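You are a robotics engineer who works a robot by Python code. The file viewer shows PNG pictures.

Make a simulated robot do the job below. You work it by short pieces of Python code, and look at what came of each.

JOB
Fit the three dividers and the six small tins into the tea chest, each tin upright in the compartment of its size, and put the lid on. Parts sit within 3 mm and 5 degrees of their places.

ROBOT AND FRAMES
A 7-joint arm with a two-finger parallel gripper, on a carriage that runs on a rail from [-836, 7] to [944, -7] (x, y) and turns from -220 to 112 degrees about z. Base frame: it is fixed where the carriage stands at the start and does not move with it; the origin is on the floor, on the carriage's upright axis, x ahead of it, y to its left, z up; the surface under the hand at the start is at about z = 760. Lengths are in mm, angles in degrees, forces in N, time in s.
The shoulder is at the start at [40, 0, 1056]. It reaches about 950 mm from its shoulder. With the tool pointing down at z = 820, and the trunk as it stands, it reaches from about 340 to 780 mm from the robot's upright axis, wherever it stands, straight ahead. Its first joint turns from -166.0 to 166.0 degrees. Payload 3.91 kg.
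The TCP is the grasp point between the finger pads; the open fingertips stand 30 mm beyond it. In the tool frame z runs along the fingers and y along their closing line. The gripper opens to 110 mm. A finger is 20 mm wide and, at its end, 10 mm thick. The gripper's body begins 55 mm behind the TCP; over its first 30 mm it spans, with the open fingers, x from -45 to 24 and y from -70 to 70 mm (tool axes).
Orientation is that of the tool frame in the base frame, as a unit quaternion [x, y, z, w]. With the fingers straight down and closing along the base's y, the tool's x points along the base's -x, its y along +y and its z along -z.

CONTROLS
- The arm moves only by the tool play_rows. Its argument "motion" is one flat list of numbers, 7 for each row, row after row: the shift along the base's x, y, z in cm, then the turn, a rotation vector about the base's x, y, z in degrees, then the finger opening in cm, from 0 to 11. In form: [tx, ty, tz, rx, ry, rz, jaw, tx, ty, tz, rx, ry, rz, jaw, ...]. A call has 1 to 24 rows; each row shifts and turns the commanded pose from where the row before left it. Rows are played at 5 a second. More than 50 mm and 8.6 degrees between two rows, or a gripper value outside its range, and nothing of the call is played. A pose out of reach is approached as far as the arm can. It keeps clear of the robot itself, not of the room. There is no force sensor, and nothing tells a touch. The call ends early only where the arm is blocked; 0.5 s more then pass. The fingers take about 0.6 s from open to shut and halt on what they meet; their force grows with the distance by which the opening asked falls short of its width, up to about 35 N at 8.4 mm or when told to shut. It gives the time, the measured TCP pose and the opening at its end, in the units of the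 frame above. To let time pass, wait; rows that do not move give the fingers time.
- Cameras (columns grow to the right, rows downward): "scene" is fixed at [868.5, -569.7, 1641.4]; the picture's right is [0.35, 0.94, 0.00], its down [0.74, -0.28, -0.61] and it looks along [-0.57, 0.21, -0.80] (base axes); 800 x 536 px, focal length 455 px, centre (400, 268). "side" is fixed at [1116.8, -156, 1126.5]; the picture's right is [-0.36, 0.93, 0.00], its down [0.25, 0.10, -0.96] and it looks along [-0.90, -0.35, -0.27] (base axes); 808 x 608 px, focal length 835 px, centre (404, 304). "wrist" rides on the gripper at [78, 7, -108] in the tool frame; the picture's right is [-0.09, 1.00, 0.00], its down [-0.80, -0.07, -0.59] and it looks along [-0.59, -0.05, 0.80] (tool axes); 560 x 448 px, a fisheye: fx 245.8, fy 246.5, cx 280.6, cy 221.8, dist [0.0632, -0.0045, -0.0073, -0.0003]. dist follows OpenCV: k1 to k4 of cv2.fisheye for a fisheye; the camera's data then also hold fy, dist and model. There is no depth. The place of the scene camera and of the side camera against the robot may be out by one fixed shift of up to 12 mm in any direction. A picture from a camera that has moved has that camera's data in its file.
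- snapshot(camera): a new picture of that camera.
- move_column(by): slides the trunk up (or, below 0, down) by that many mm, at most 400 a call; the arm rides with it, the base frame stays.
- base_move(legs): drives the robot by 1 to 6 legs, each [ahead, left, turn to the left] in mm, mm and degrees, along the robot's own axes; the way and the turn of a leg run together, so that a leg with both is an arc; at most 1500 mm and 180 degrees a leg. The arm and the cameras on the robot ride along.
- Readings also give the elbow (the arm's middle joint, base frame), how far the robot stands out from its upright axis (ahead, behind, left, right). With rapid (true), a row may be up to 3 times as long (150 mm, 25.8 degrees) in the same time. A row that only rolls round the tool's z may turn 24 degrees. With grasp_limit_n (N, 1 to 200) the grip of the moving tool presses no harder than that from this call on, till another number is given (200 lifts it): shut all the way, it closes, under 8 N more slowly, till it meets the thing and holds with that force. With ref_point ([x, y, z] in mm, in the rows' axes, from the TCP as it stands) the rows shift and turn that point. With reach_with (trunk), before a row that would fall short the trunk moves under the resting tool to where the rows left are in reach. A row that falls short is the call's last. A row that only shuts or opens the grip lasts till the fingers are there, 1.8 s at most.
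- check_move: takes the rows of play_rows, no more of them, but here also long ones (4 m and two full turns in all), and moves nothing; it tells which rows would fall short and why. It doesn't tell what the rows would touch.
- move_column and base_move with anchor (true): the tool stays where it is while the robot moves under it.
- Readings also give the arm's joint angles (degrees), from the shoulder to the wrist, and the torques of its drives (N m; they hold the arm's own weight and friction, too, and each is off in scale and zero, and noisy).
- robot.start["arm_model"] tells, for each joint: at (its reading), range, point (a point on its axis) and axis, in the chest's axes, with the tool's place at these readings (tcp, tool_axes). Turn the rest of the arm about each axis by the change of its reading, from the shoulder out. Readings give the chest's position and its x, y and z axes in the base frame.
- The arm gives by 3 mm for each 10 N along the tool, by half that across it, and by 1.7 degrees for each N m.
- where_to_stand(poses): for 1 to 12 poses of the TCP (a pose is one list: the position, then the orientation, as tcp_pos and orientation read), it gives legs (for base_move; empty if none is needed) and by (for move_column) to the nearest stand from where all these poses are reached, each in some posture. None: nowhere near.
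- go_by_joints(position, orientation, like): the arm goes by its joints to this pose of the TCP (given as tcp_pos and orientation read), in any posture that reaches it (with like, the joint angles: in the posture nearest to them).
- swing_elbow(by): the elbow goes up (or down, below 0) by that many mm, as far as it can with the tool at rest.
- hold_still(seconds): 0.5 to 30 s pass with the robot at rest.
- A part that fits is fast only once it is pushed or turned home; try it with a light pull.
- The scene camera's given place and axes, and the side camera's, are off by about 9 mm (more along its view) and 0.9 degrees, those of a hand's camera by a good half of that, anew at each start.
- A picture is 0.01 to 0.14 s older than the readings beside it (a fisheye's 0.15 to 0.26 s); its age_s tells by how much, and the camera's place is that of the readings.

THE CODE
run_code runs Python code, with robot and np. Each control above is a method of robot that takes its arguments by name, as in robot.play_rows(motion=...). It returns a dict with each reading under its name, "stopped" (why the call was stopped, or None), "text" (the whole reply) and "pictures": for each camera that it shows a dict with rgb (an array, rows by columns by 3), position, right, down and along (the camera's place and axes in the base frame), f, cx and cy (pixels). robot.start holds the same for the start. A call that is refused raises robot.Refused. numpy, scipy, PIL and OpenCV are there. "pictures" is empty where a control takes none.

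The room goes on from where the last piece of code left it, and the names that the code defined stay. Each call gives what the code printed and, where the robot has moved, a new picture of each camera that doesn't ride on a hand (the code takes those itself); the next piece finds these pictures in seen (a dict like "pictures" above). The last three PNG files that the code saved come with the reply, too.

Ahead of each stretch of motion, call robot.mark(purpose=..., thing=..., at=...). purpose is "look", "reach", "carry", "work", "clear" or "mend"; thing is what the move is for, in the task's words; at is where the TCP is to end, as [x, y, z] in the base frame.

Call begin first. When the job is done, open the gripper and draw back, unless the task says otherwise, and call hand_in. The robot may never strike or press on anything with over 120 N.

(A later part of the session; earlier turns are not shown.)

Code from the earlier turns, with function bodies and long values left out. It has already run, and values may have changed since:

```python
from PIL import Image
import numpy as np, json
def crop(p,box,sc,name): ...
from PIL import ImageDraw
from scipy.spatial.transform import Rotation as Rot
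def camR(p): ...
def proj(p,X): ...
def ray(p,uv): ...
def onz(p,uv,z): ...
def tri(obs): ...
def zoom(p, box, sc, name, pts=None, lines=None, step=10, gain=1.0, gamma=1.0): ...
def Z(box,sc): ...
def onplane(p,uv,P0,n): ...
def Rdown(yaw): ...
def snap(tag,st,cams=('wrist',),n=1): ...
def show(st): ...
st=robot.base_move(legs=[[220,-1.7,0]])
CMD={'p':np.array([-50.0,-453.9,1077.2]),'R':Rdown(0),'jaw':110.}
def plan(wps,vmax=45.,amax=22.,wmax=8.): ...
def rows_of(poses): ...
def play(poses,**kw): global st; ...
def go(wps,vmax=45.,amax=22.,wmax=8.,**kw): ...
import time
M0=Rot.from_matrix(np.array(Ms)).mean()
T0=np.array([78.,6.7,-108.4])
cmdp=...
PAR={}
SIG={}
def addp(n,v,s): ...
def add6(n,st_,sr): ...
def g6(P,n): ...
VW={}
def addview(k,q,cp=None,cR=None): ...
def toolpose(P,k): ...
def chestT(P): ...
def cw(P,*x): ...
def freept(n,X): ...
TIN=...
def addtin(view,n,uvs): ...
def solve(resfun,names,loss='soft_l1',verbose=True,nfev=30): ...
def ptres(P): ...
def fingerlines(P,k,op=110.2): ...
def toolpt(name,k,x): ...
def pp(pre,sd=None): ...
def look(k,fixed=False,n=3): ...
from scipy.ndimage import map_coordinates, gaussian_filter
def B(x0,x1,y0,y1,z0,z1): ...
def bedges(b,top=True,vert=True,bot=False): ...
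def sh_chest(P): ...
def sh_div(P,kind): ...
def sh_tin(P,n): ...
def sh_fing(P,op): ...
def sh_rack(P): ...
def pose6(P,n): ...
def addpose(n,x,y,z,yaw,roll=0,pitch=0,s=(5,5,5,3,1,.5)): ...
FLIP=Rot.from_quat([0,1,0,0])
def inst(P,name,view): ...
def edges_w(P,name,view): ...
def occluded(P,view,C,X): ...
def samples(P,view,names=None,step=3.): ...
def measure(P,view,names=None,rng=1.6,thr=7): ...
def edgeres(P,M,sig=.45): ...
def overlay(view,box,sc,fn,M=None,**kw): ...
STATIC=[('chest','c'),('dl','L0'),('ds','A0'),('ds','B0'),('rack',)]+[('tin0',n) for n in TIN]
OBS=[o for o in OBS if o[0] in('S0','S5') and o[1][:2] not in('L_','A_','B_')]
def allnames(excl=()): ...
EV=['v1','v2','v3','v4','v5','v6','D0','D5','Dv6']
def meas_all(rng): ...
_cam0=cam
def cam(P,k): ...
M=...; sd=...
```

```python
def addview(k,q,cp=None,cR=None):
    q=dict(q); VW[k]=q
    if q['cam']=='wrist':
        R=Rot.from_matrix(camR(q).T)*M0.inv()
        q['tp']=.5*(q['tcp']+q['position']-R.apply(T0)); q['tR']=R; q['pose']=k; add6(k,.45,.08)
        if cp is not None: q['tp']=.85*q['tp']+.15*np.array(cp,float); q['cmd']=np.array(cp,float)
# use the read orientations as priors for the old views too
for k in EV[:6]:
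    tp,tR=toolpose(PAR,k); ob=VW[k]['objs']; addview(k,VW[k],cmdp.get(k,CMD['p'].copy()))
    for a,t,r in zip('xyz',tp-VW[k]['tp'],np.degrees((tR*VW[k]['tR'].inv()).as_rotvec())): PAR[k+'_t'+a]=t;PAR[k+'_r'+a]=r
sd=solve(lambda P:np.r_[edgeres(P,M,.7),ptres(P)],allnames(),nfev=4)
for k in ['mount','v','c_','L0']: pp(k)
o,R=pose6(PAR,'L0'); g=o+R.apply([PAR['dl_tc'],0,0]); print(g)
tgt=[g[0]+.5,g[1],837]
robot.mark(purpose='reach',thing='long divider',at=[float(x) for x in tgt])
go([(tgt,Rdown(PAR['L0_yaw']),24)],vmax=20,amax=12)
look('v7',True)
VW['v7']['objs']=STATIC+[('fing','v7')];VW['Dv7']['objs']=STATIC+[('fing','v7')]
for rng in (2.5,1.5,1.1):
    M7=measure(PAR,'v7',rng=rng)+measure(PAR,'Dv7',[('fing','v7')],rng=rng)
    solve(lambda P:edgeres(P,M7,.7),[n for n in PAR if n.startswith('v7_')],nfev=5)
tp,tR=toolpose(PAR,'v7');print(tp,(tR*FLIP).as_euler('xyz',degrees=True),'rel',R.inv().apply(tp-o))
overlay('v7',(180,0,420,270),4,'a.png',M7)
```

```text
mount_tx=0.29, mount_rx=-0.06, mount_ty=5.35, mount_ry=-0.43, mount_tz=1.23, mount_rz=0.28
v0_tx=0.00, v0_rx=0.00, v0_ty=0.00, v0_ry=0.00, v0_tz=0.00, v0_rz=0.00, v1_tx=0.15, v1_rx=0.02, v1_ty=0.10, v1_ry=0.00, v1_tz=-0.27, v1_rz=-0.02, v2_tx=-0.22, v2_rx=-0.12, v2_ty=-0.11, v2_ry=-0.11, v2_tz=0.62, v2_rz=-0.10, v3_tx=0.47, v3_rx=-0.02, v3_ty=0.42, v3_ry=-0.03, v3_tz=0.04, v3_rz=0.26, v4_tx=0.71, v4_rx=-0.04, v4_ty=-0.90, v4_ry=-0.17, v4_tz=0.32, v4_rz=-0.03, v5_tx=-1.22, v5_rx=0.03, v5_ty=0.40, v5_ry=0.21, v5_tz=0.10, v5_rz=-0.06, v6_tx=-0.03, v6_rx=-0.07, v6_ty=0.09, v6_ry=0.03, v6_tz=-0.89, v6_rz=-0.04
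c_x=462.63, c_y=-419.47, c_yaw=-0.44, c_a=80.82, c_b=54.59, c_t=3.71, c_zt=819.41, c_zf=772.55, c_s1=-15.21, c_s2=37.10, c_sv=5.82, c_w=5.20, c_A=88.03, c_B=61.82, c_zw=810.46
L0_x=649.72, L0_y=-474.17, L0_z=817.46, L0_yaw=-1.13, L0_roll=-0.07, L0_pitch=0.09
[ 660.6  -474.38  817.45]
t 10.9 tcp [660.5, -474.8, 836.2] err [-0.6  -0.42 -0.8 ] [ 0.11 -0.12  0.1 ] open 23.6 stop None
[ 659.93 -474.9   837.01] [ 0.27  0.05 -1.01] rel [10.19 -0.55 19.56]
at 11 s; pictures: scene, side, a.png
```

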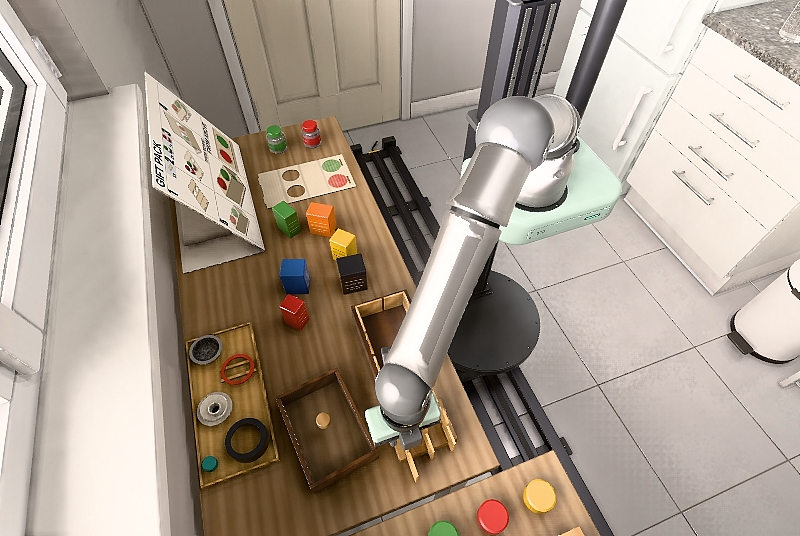

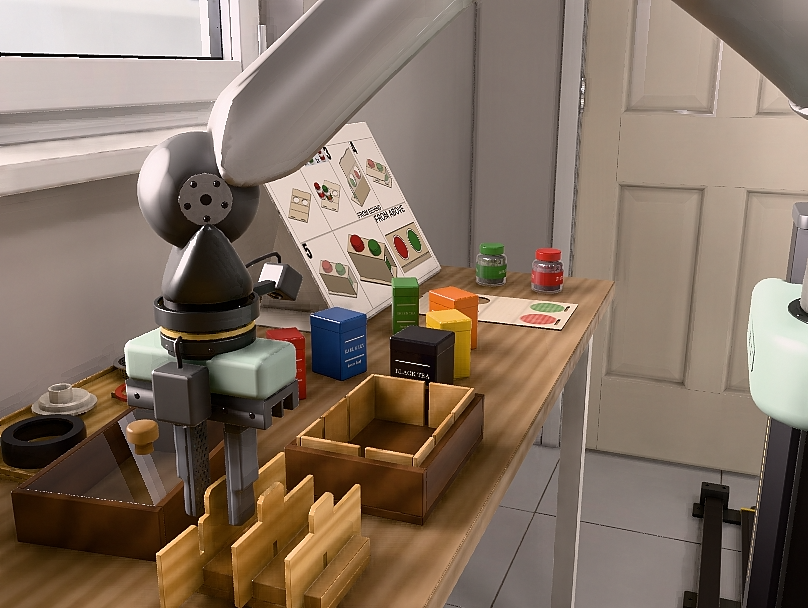

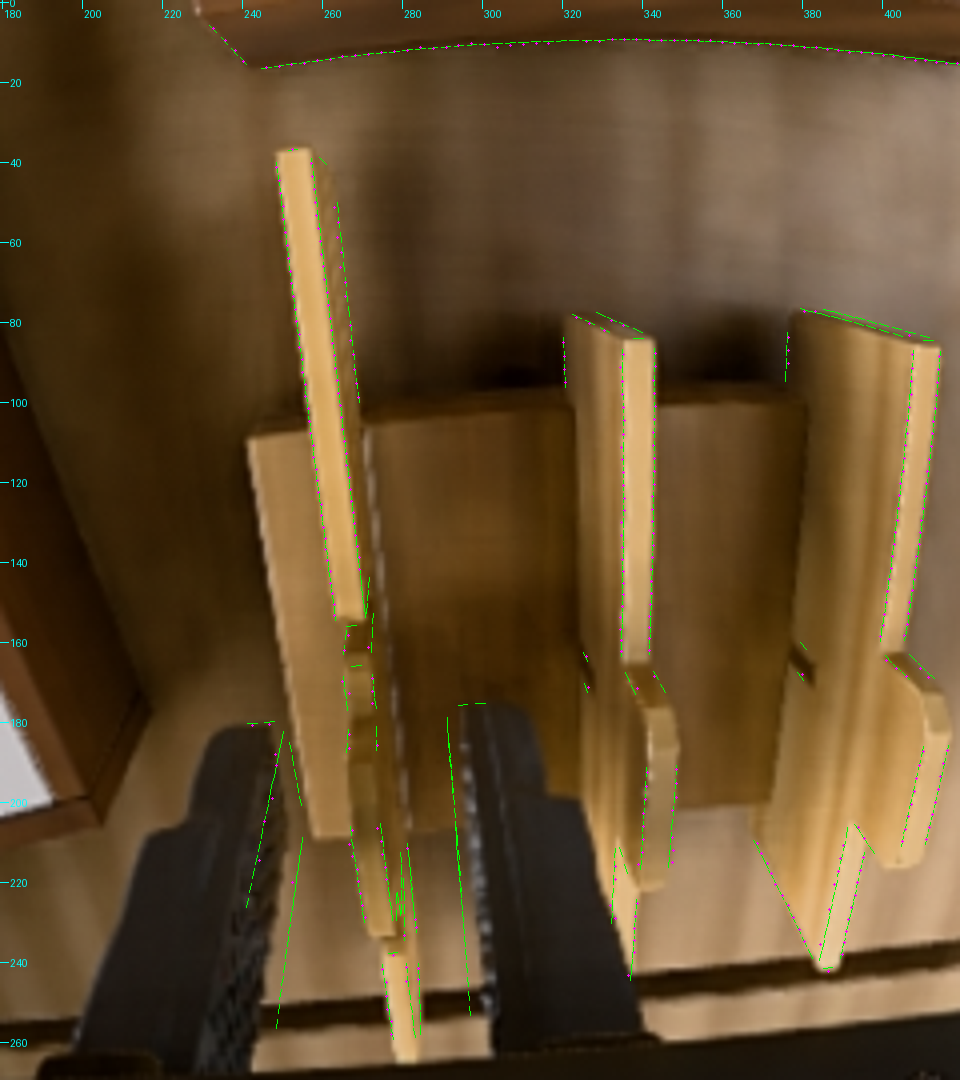

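```python
r=robot.snapshot(camera='wrist');q=r['pictures']['wrist'];print(r['text'],r['taken'],q['age_s'],q['position'],VW['v7']['position'],VW['v7']['age_s'])
d=np.abs(q['rgb'].astype(float)-VW['v7']['f32']).mean(2); print(d.mean())
zoom(q,(180,0,420,270),4,'a.png')
Image.fromarray(np.clip(d*8,0,255).astype(np.uint8)).resize((1120,896)).save('b.png')
print(st['text'])
```

```text
taken  0.166 [ 582.6 -468.1  944.8] [ 582.6 -468.1  944.8] 0.166
6.462608060899522
time_s: 10.9
tcp_pos: [660.5, -474.8, 836.2]
orientation: [0.009, 1.0, 0.001, 0.001]
opening: 23.6
joint angles: [49.5, 53.0, -0.5, 78.9, 0.8, 48.2, -49.3]
joint torques: [0.05, -30.55, 0.08, -4.87, -0.05, -0.05, 0.03]
elbow: [471.4, -252.5, 1253.0]
joints allow a turn about the tool's z of: [260.0, -160.0]
trunk travel left (down, up): [-501.0, 89.0]
robot x, y, heading: [219.6, -2.9, 0.2]
stands out: [935.0, 1267.0, 220.0, 533.0]
chest position: [220.7, -1.6, 1056.4]
chest axes: [[1.0, 0.0, 0.0], [0.0, 1.0, 0.0], [0.0, 0.0, 1.0]]
at 11 s; pictures: a.png, b.png
```

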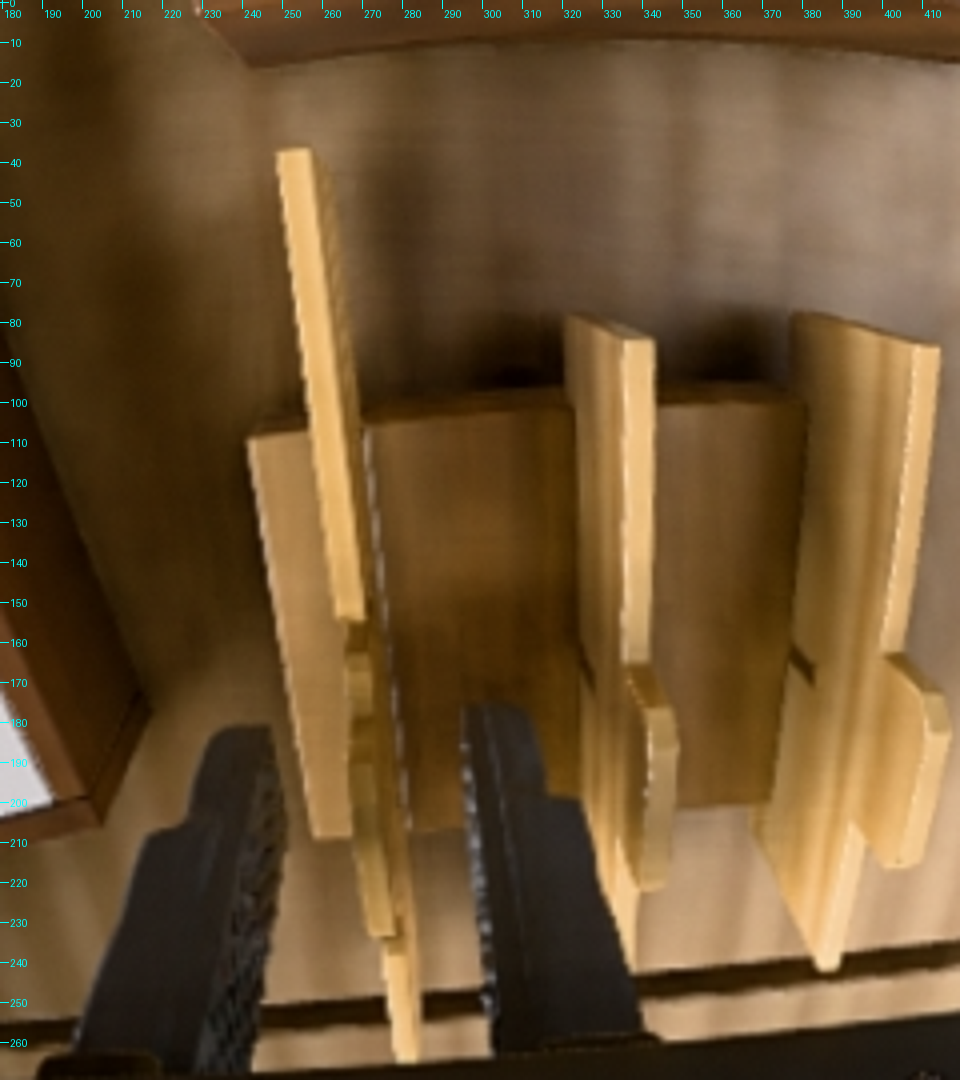

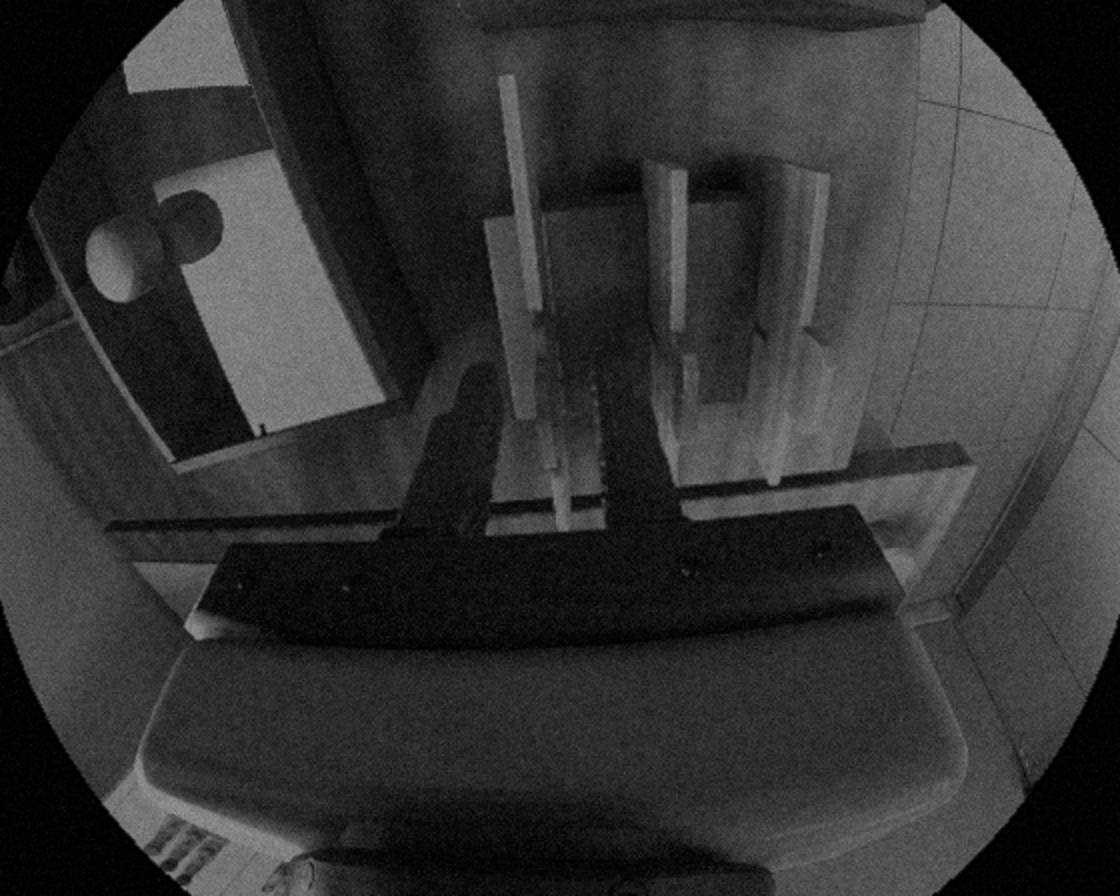

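```python
_plan0=plan
def plan(wps,vmax=45.,amax=22.,wmax=8.,settle=0):
    ps=_plan0(wps,vmax,amax,wmax); j=CMD['jaw']; out=[]; je=ps[-1][2]
    for P,R,J in ps:
        if abs(J-j)>=4 and (abs(J-je)>=4 or abs(J-je)<1e-6): j=J
        elif abs(J-je)<4 and abs(j-je)>1e-6 and abs(J-j)>1e-6: j=je
        out.append((P,R,j))
    out[-1]=(out[-1][0],out[-1][1],je)
    return out+[out[-1]]*settle
def go(wps,vmax=45.,amax=22.,wmax=8.,settle=1,**kw): return play(plan(wps,vmax,amax,wmax,settle),**kw)
def grip(j,**kw): return play([(CMD['p'].copy(),CMD['R'],j)],**kw)
VW['v7']['open']=29.0
grip(0,grasp_limit_n=200)
o,R=chestT(PAR); tgt=o+R.apply([10.2,PAR['c_sv'],0]); tgt[2]=892; print(tgt)
robot.mark(purpose='carry',thing='long divider',at=[float(tgt[0]),float(tgt[1]),840.])
p0=CMD['p'].copy()
go([(p0+[0,0,45],None,None),(p0+[-12,0,68],None,None),(p0+[-60,12,76],None,None),(tgt+[25,-3,12],Rdown(PAR['c_yaw']),None),(tgt,None,None)],vmax=35,amax=12,settle=2)
look('v8',True)
addpose('Lh',-10.2,0,-19.6,0,s=(2,1,2,.7,.7,1))
def setobjs(k,objs):
    VW[k]['objs']=objs+[('fing',k)]
    if 'D'+k in VW: VW['D'+k]['objs']=objs+[('fing',k)];VW['S'+k]['objs']=objs+[('fing',k)]
setobjs('v8',[o for o in STATIC if o!=('dl','L0')]+[('dl','Lh','v8')])
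overlay('v8',(190,0,410,270),4,'a.png');overlay('Dv8',(275,280,495,480),5,'b.png')
```

```text
t 11.4 tcp [660.6, -474.8, 836.2] err [-0.5  -0.42 -0.8 ] [ 0.11 -0.12  0.1 ] open 3.3 stop None
[ 472.87 -413.73  892.  ]
t 13.9 tcp [471.2, -413.3, 891.5] err [-1.67  0.43 -0.5 ] [ 0.23  0.11 -0.02] open 3.3 stop None
at 14 s; pictures: scene, side, a.png, b.png
```

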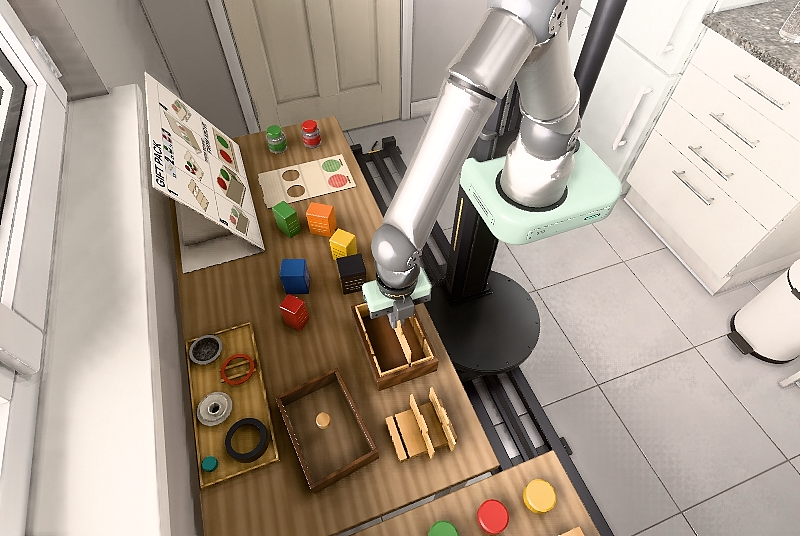

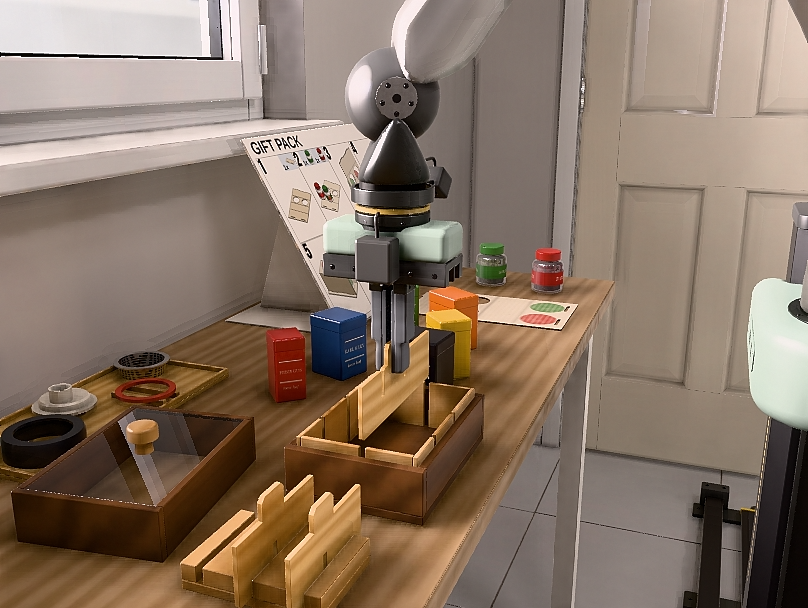

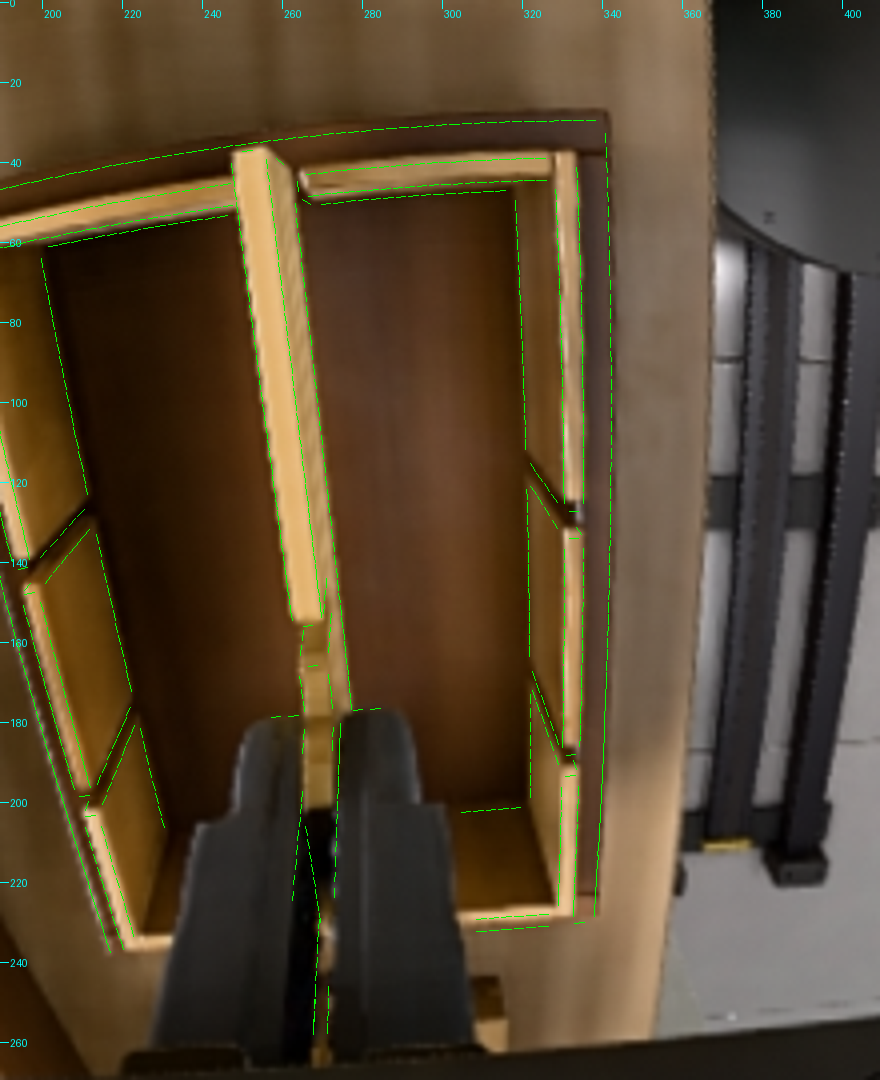

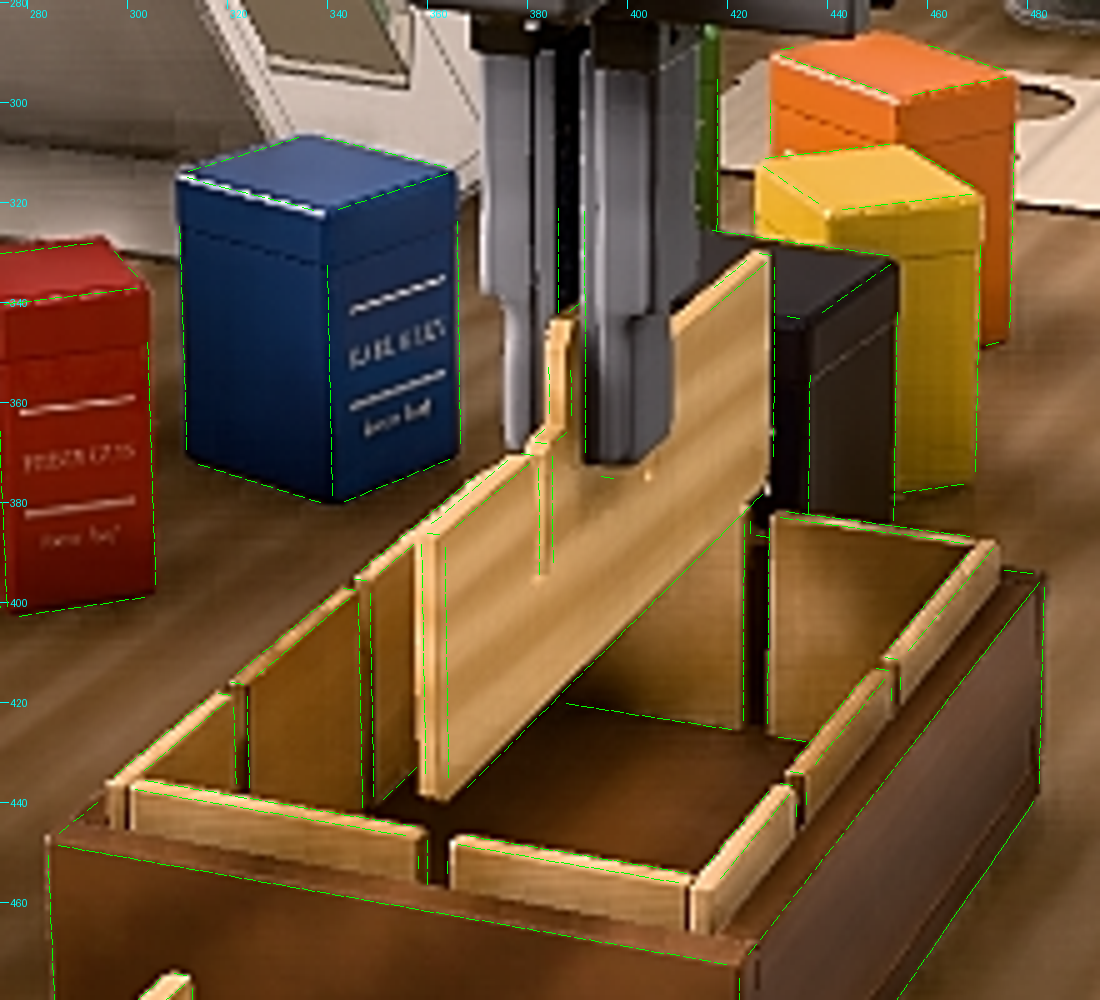

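```python
for k in EV[:6]:
    for a in 'xyz': SIG[k+'_t'+a]=.9; SIG[k+'_r'+a]=.12
def fitlocal(k,pre,rngs=(3,2,1.3,1.0),side=True,verbose=True):
    held=[o for o in VW[k]['objs'] if (len(o)>2) or (o[0]!='fing' and len(o)>1 and (o[1]+'_') in pre)]
    for rng in rngs:
        M=measure(PAR,k,[o for o in VW[k]['objs'] if o[0]!='fing'],rng=rng)
        if side and 'D'+k in VW and held: M+=measure(PAR,'D'+k,held,rng=rng)
        sd=solve(lambda P:edgeres(P,M,.6),[n for n in PAR if n.startswith((k+'_',)+tuple(pre))],nfev=6)
    r=edgeres(PAR,M)*.45
    if verbose:
        print(k,len(r),'rms',round(r.std(),3))
        for p_ in (k+'_',)+tuple(pre): pp(p_,sd)
    return M
CH='c'
def inchest(X):
    (bx,E),(o,R)=inst(PAR,('chest',CH),None); return R.inv().apply(np.array(X)-o)
def report_div(name):
    _,(o,R)=inst(PAR,name,None); l=PAR[name[0]+'_l']
    for z in(0,-PAR['d_h']): print('z',z,[inchest(o+R.apply([x,0,z])) for x in(-l,0,l)])
    print('euler',(Rot.from_euler('z',-PAR[CH+'_yaw'],degrees=True)*R).as_euler('xyz',degrees=True))
M8=fitlocal('v8',['Lh_']);report_div(('dl','Lh','v8'))
EV+=['v7','v8','Dv8']
def meas_all(rng):
    M=[]
    for v in EV:
        nm=None
        if v[0]=='D' and v!='D0': nm=[o for o in VW[v]['objs'] if o[0]=='fing' or len(o)>2]
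        if v=='v7': nm=STATIC
        M+=measure(PAR,v,nm,rng=rng)
    return M
for rng in(1.4,1.1):
    M=meas_all(rng)
    sd=solve(lambda P:np.r_[edgeres(P,M,.7),ptres(P)],allnames(),nfev=4)
for k in ['wi','si_','mount','side','v8','c_','z0','L0','Lh','A0','B0','d','t_','f_']: pp(k,sd)
report_div(('dl','Lh','v8')); print(toolpose(PAR,'v8')[0]-CMD['p'])
overlay('v8',(220,20,350,130),8,'a.png',M);overlay('Dv8',(335,325,455,465),8,'b.png',M)
```

```text
v8 790 rms 0.293
v8_tx=1.31±0.10, v8_rx=0.01±0.06, v8_ty=-0.32±0.10, v8_ry=0.03±0.05, v8_tz=1.13±0.09, v8_rz=-0.10±0.03
Lh_x=-9.66±0.27, Lh_y=-0.15±0.06, Lh_z=-20.11±0.18, Lh_yaw=-0.18±0.06, Lh_roll=-0.07±0.09, Lh_pitch=0.28±0.16
z 0 [array([-79.23,   5.7 , 873.13]), array([  0.6 ,   5.32, 872.73]), array([ 80.42,   4.94, 872.32])]
z -47.14379263698805 [array([-79.46,   5.74, 825.99]), array([  0.36,   5.36, 825.58]), array([ 80.18,   4.99, 825.18])]
euler [ 0.06  0.29 -0.27]
wi_f=-1.36±0.52, wi_a=0.41±0.31, wi_cx=0.12±0.66, wi_cy=-0.77±0.91, wi_k=0.00±0.00
si_f=-1.34±2.55
mount_tx=-0.13±0.21, mount_rx=-0.16±0.13, mount_ty=5.47±0.15, mount_ry=-0.40±0.17, mount_tz=1.48±0.50, mount_rz=0.26±0.09
side_tx=-0.70±2.13, side_rx=-0.10±0.05, side_ty=-4.67±1.24, side_ry=0.05±0.05, side_tz=-10.19±1.05, side_rz=-0.67±0.06
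v8_tx=1.12±0.28, v8_rx=-0.03±0.06, v8_ty=-0.30±0.26, v8_ry=-0.01±0.06, v8_tz=0.56±0.28, v8_rz=-0.10±0.05
c_x=462.41±0.29, c_y=-419.52±0.26, c_yaw=-0.45±0.06, c_a=80.71±0.13, c_b=54.65±0.10, c_t=3.71±0.04, c_zt=818.70±0.45, c_zf=771.91±0.51, c_s1=-15.35±0.13, c_s2=37.06±0.17, c_sv=5.84±0.11, c_w=5.25±0.14, c_A=88.17±0.14, c_B=61.84±0.11, c_zw=809.70±0.45
z0=762.96±0.49
L0_x=649.62±0.37, L0_y=-474.26±0.30, L0_z=816.71±0.47, L0_yaw=-1.11±0.08, L0_roll=-0.23±0.14, L0_pitch=0.11±0.11
Lh_x=-9.42±0.30, Lh_y=-0.09±0.08, Lh_z=-20.11±0.45, Lh_yaw=-0.20±0.09, Lh_roll=-0.07±0.12, Lh_pitch=0.36±0.20
A0_x=650.17±0.38, A0_y=-434.75±0.30, A0_z=816.28±0.46, A0_yaw=-1.12±0.11, A0_roll=-0.28±0.17, A0_pitch=0.18±0.16
B0_x=650.57±0.40, B0_y=-395.05±0.32, B0_z=816.02±0.46, B0_yaw=-1.07±0.09, B0_roll=-0.13±0.22, B0_pitch=0.14±0.14
dl_l=79.91±0.19, dl_tc=10.90±0.27, dl_n1=-15.37±0.24, dl_n2=37.51±0.26, ds_l=53.88±0.16, ds_tc=5.79±0.21, ds_n=5.79±0.29, d_h=47.25±0.25, d_t=4.02±0.03, d_tw=14.75±0.15, d_th=17.82±0.13, d_nw=5.92±0.26
t_z=834.90±0.49, t_h=72.68±0.22, t_e=0.28±0.07
f_w=9.87±0.05, f_z=29.95±0.29, f_o=0.71±0.05, f_t=10.00±0.01
z 0 [array([-79.03,   5.81, 872.61]), array([  0.88,   5.44, 872.15]), array([ 80.79,   5.07, 871.69])]
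z -47.24630617341458 [array([-79.3 ,   5.83, 825.37]), array([  0.61,   5.45, 824.91]), array([ 80.52,   5.08, 824.44])]
euler [ 0.01  0.33 -0.27]
[-0.13 -0.39  0.27]
at 14 s; pictures: a.png, b.png
```

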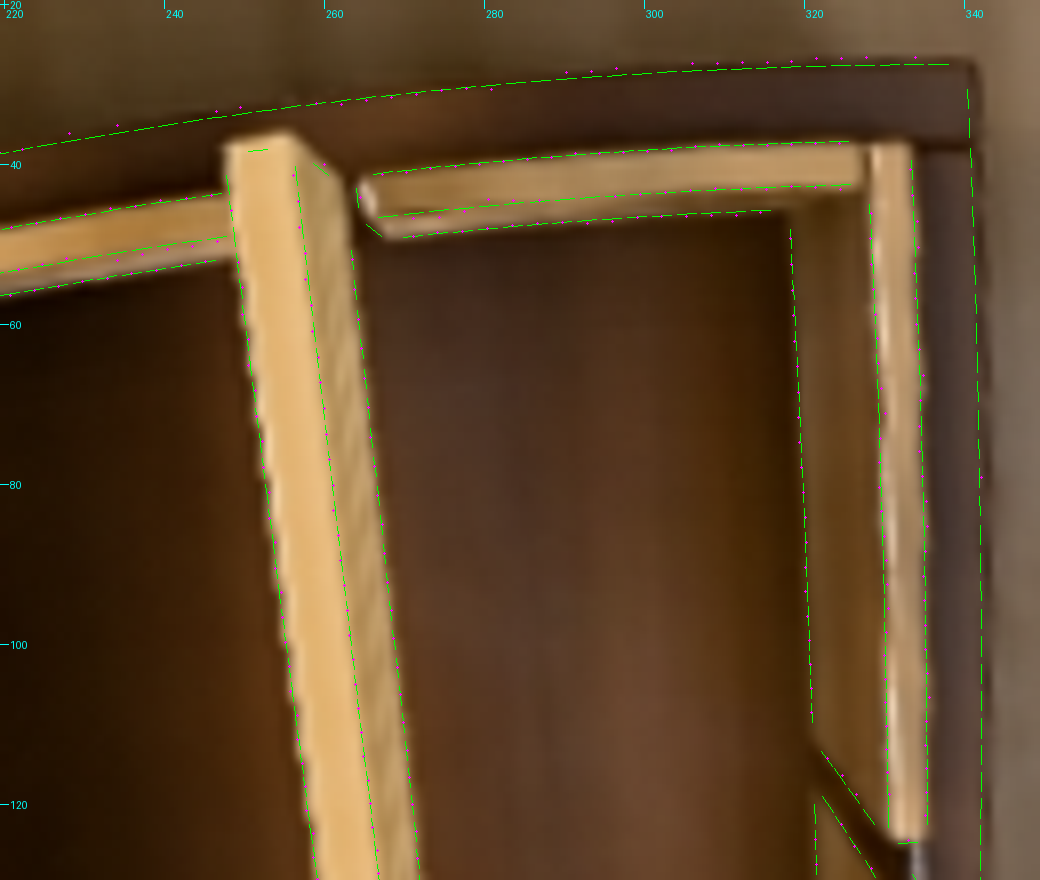

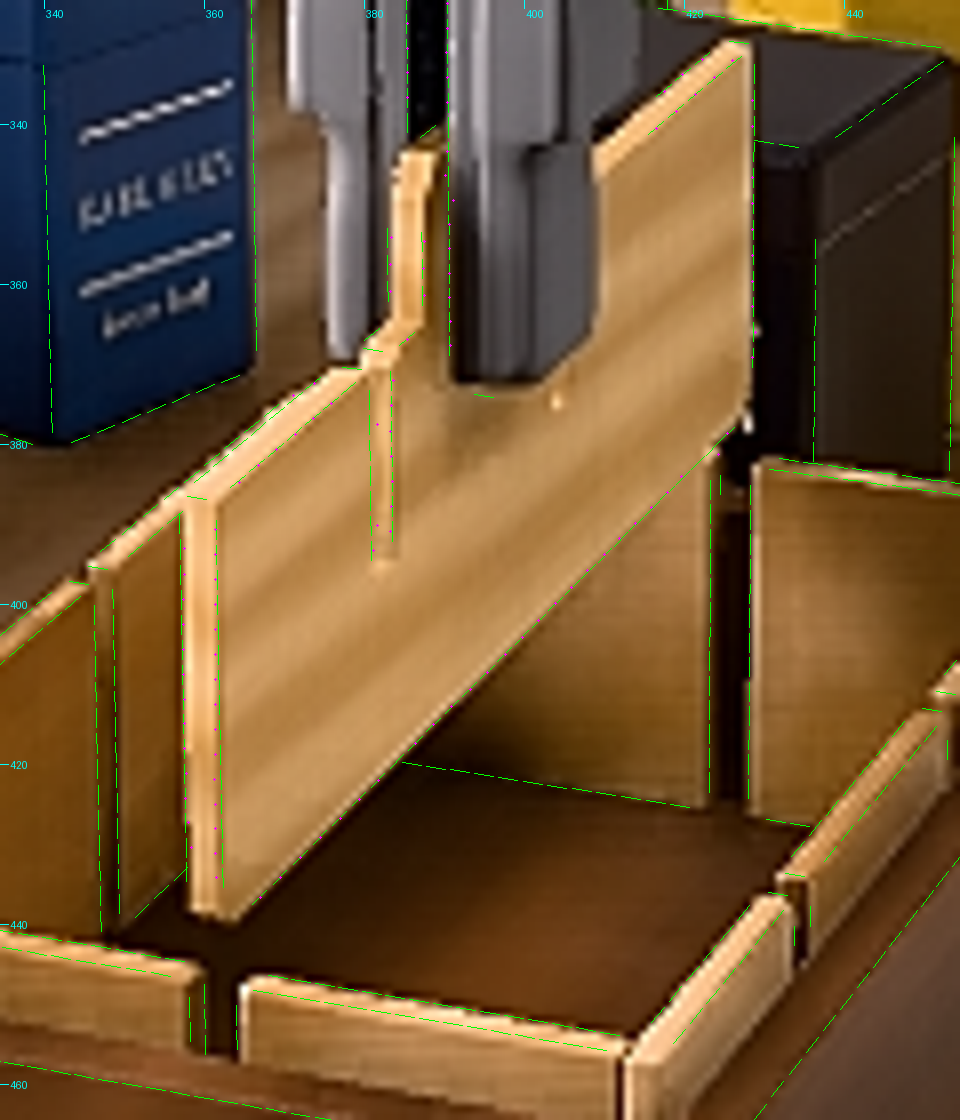

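```python
_measure0=measure
def measure(P,view,names=None,rng=1.6,thr=7):
    out=_measure0(P,view,names,rng,thr)
    for m in out:   # short edges carry the lengthwise position: weigh them up
        cnt=np.bincount(m['idx']); m['w']=m['w']*np.where(cnt[m['idx']]<=1,1.8,1.)
    return out
def shift(d,yaw=0,vmax=10,amax=6,settle=2,**kw):
    return go([(CMD['p']+np.array(d,float),Rot.from_euler('z',yaw,degrees=True)*CMD['R'],None)],vmax=vmax,amax=amax,settle=settle,**kw)
shift([0,.4,-4.5],.27)
look('v9',True)
PAR['Lh_x']=-10.2
REST=[o for o in STATIC if o!=('dl','L0')]
setobjs('v9',REST+[('dl','Lh','v9')])
M9=fitlocal('v9',['Lh_']);report_div(('dl','Lh','v9'))
overlay('v9',(220,20,350,130),8,'a.png',M9);overlay('Dv9',(335,325,455,465),8,'b.png',M9)
```

```text
t 14.7 tcp [471.1, -414.0, 886.5] err [-1.77 -0.67 -1.  ] [0.23 0.11 0.17] open 3.3 stop None
v9 822 rms 0.27
v9_tx=1.29±0.09, v9_rx=-0.08±0.05, v9_ty=-0.18±0.09, v9_ry=0.01±0.05, v9_tz=0.89±0.08, v9_rz=-0.04±0.02
Lh_x=-10.27±0.14, Lh_y=-0.14±0.05, Lh_z=-20.96±0.16, Lh_yaw=-0.17±0.05, Lh_roll=-0.05±0.09, Lh_pitch=0.32±0.16
z 0 [array([-79.63,   5.22, 867.43]), array([  0.28,   5.66, 866.94]), array([ 80.19,   6.1 , 866.45])]
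z -47.24630617341458 [array([-79.92,   5.3 , 820.19]), array([ -0.01,   5.74, 819.69]), array([ 79.89,   6.18, 819.2 ])]
euler [0.1  0.35 0.32]
at 15 s; pictures: scene, side, a.png, b.png
```

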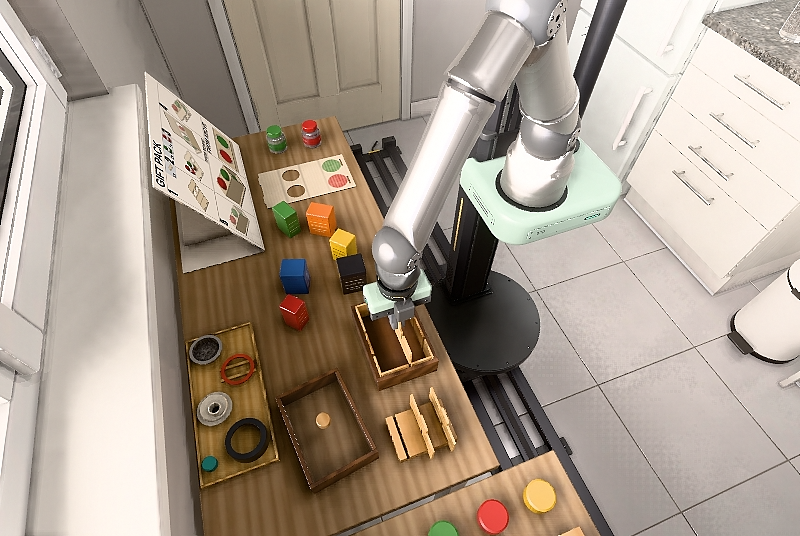

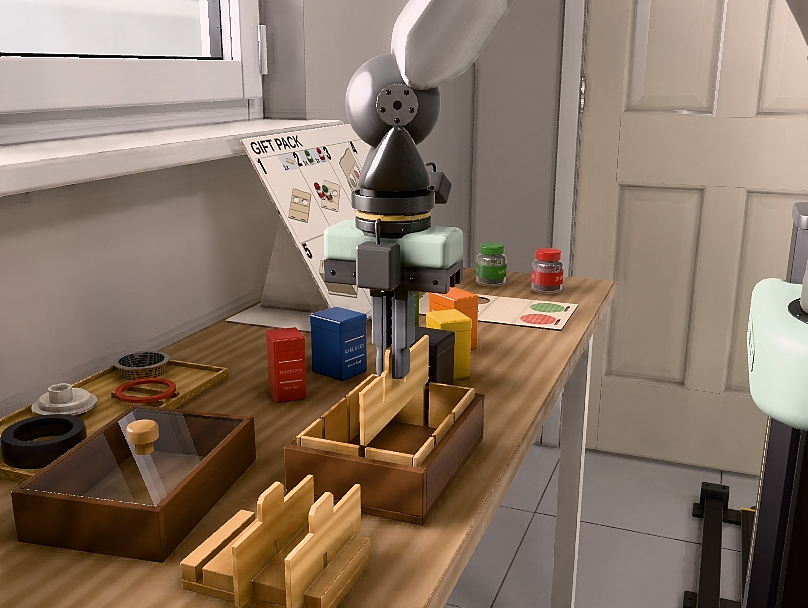

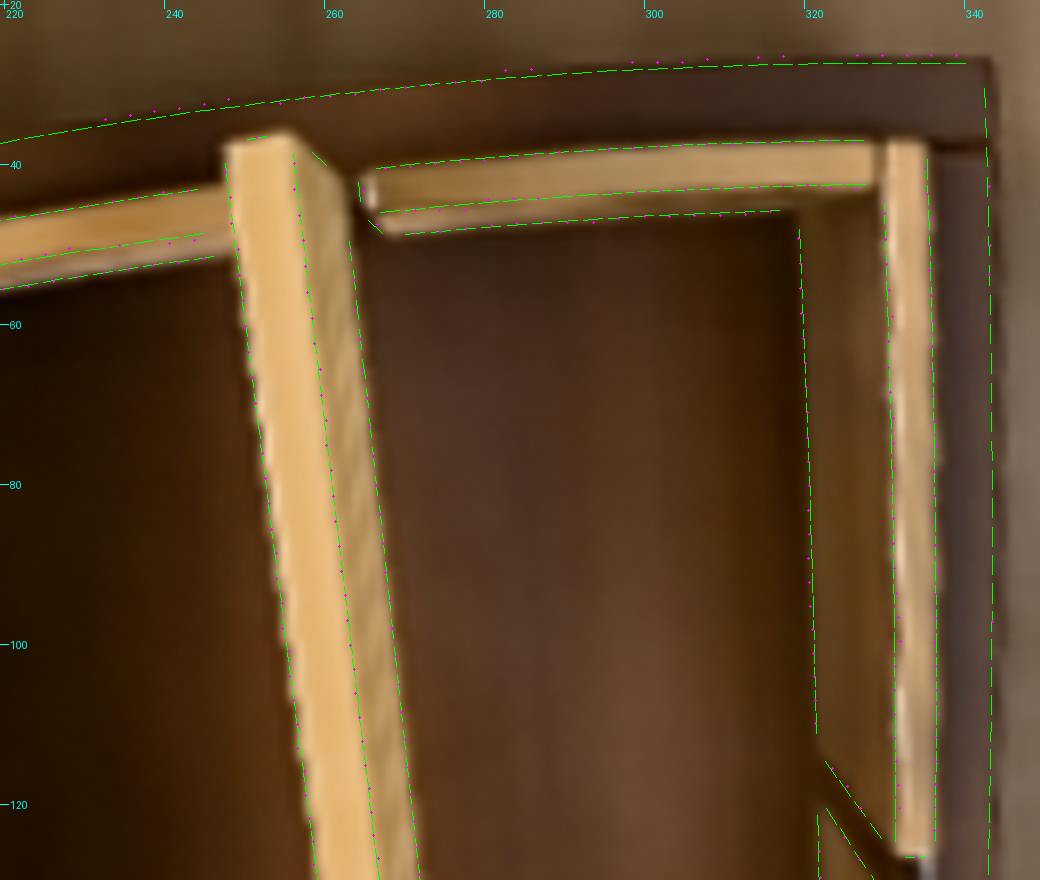

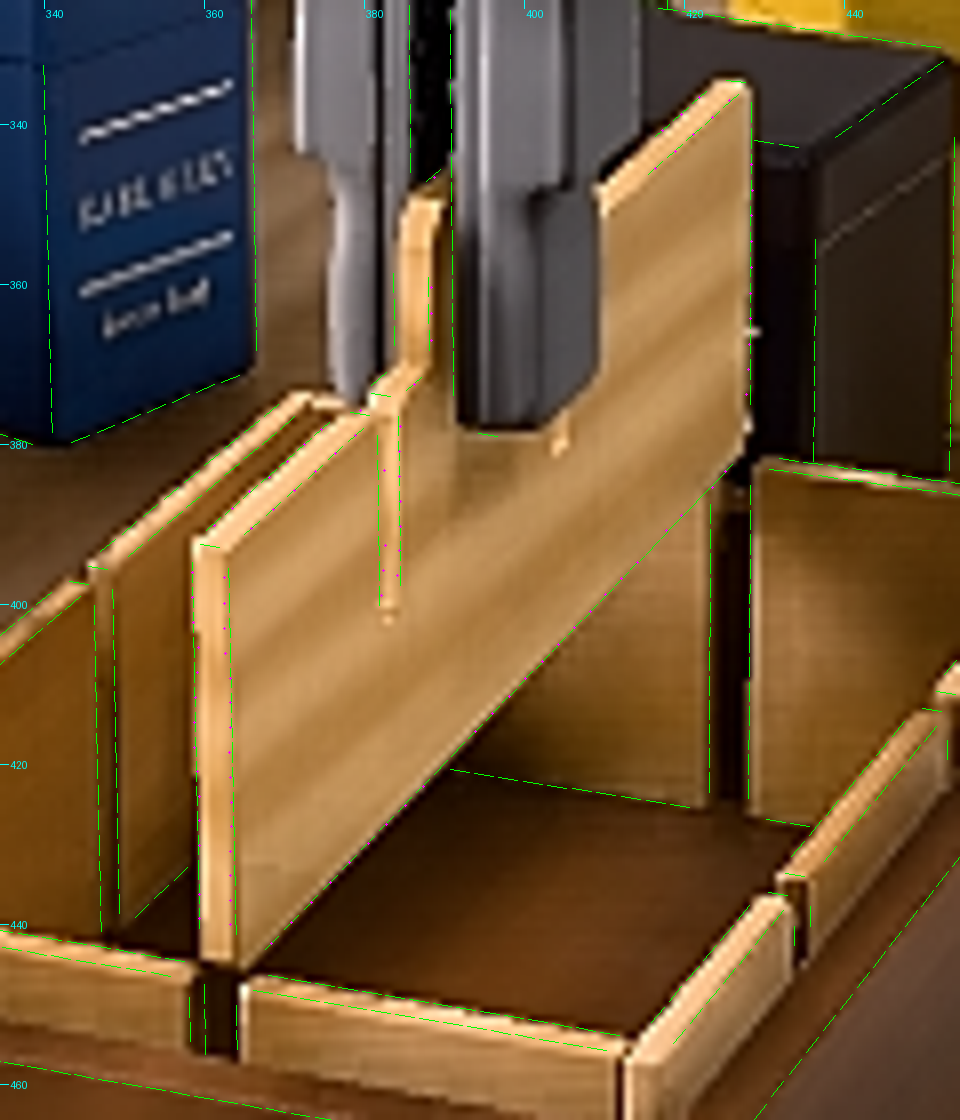

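```python
shift([0,.1,-6],-.12,vmax=4,amax=3)
look('v10',True)
setobjs('v10',REST+[('dl','Lh','v10')])
M9=fitlocal('v10',['Lh_']);report_div(('dl','Lh','v10'))
overlay('v10',(220,20,350,130),8,'a.png',M9);overlay('Dv10',(335,325,455,465),8,'b.png',M9)
```

```text
t 15.8 tcp [470.9, -414.1, 880.6] err [-1.97 -0.87 -0.9 ] [0.34 0.11 0.17] open 3.3 stop None
v10 830 rms 0.281
v10_tx=1.24±0.08, v10_rx=-0.00±0.05, v10_ty=-0.25±0.08, v10_ry=0.04±0.05, v10_tz=0.48±0.08, v10_rz=-0.06±0.02
Lh_x=-10.18±0.15, Lh_y=-0.04±0.05, Lh_z=-20.56±0.16, Lh_yaw=-0.31±0.05, Lh_roll=-0.02±0.09, Lh_pitch=0.27±0.15
z 0 [array([-80.01,   5.59, 861.67]), array([ -0.1 ,   5.41, 861.13]), array([ 79.81,   5.24, 860.58])]
z -47.24630617341458 [array([-80.33,   5.8 , 814.43]), array([ -0.42,   5.62, 813.88]), array([ 79.49,   5.44, 813.34])]
euler [ 0.25  0.39 -0.13]
at 16 s; pictures: scene, side, a.png, b.png
```

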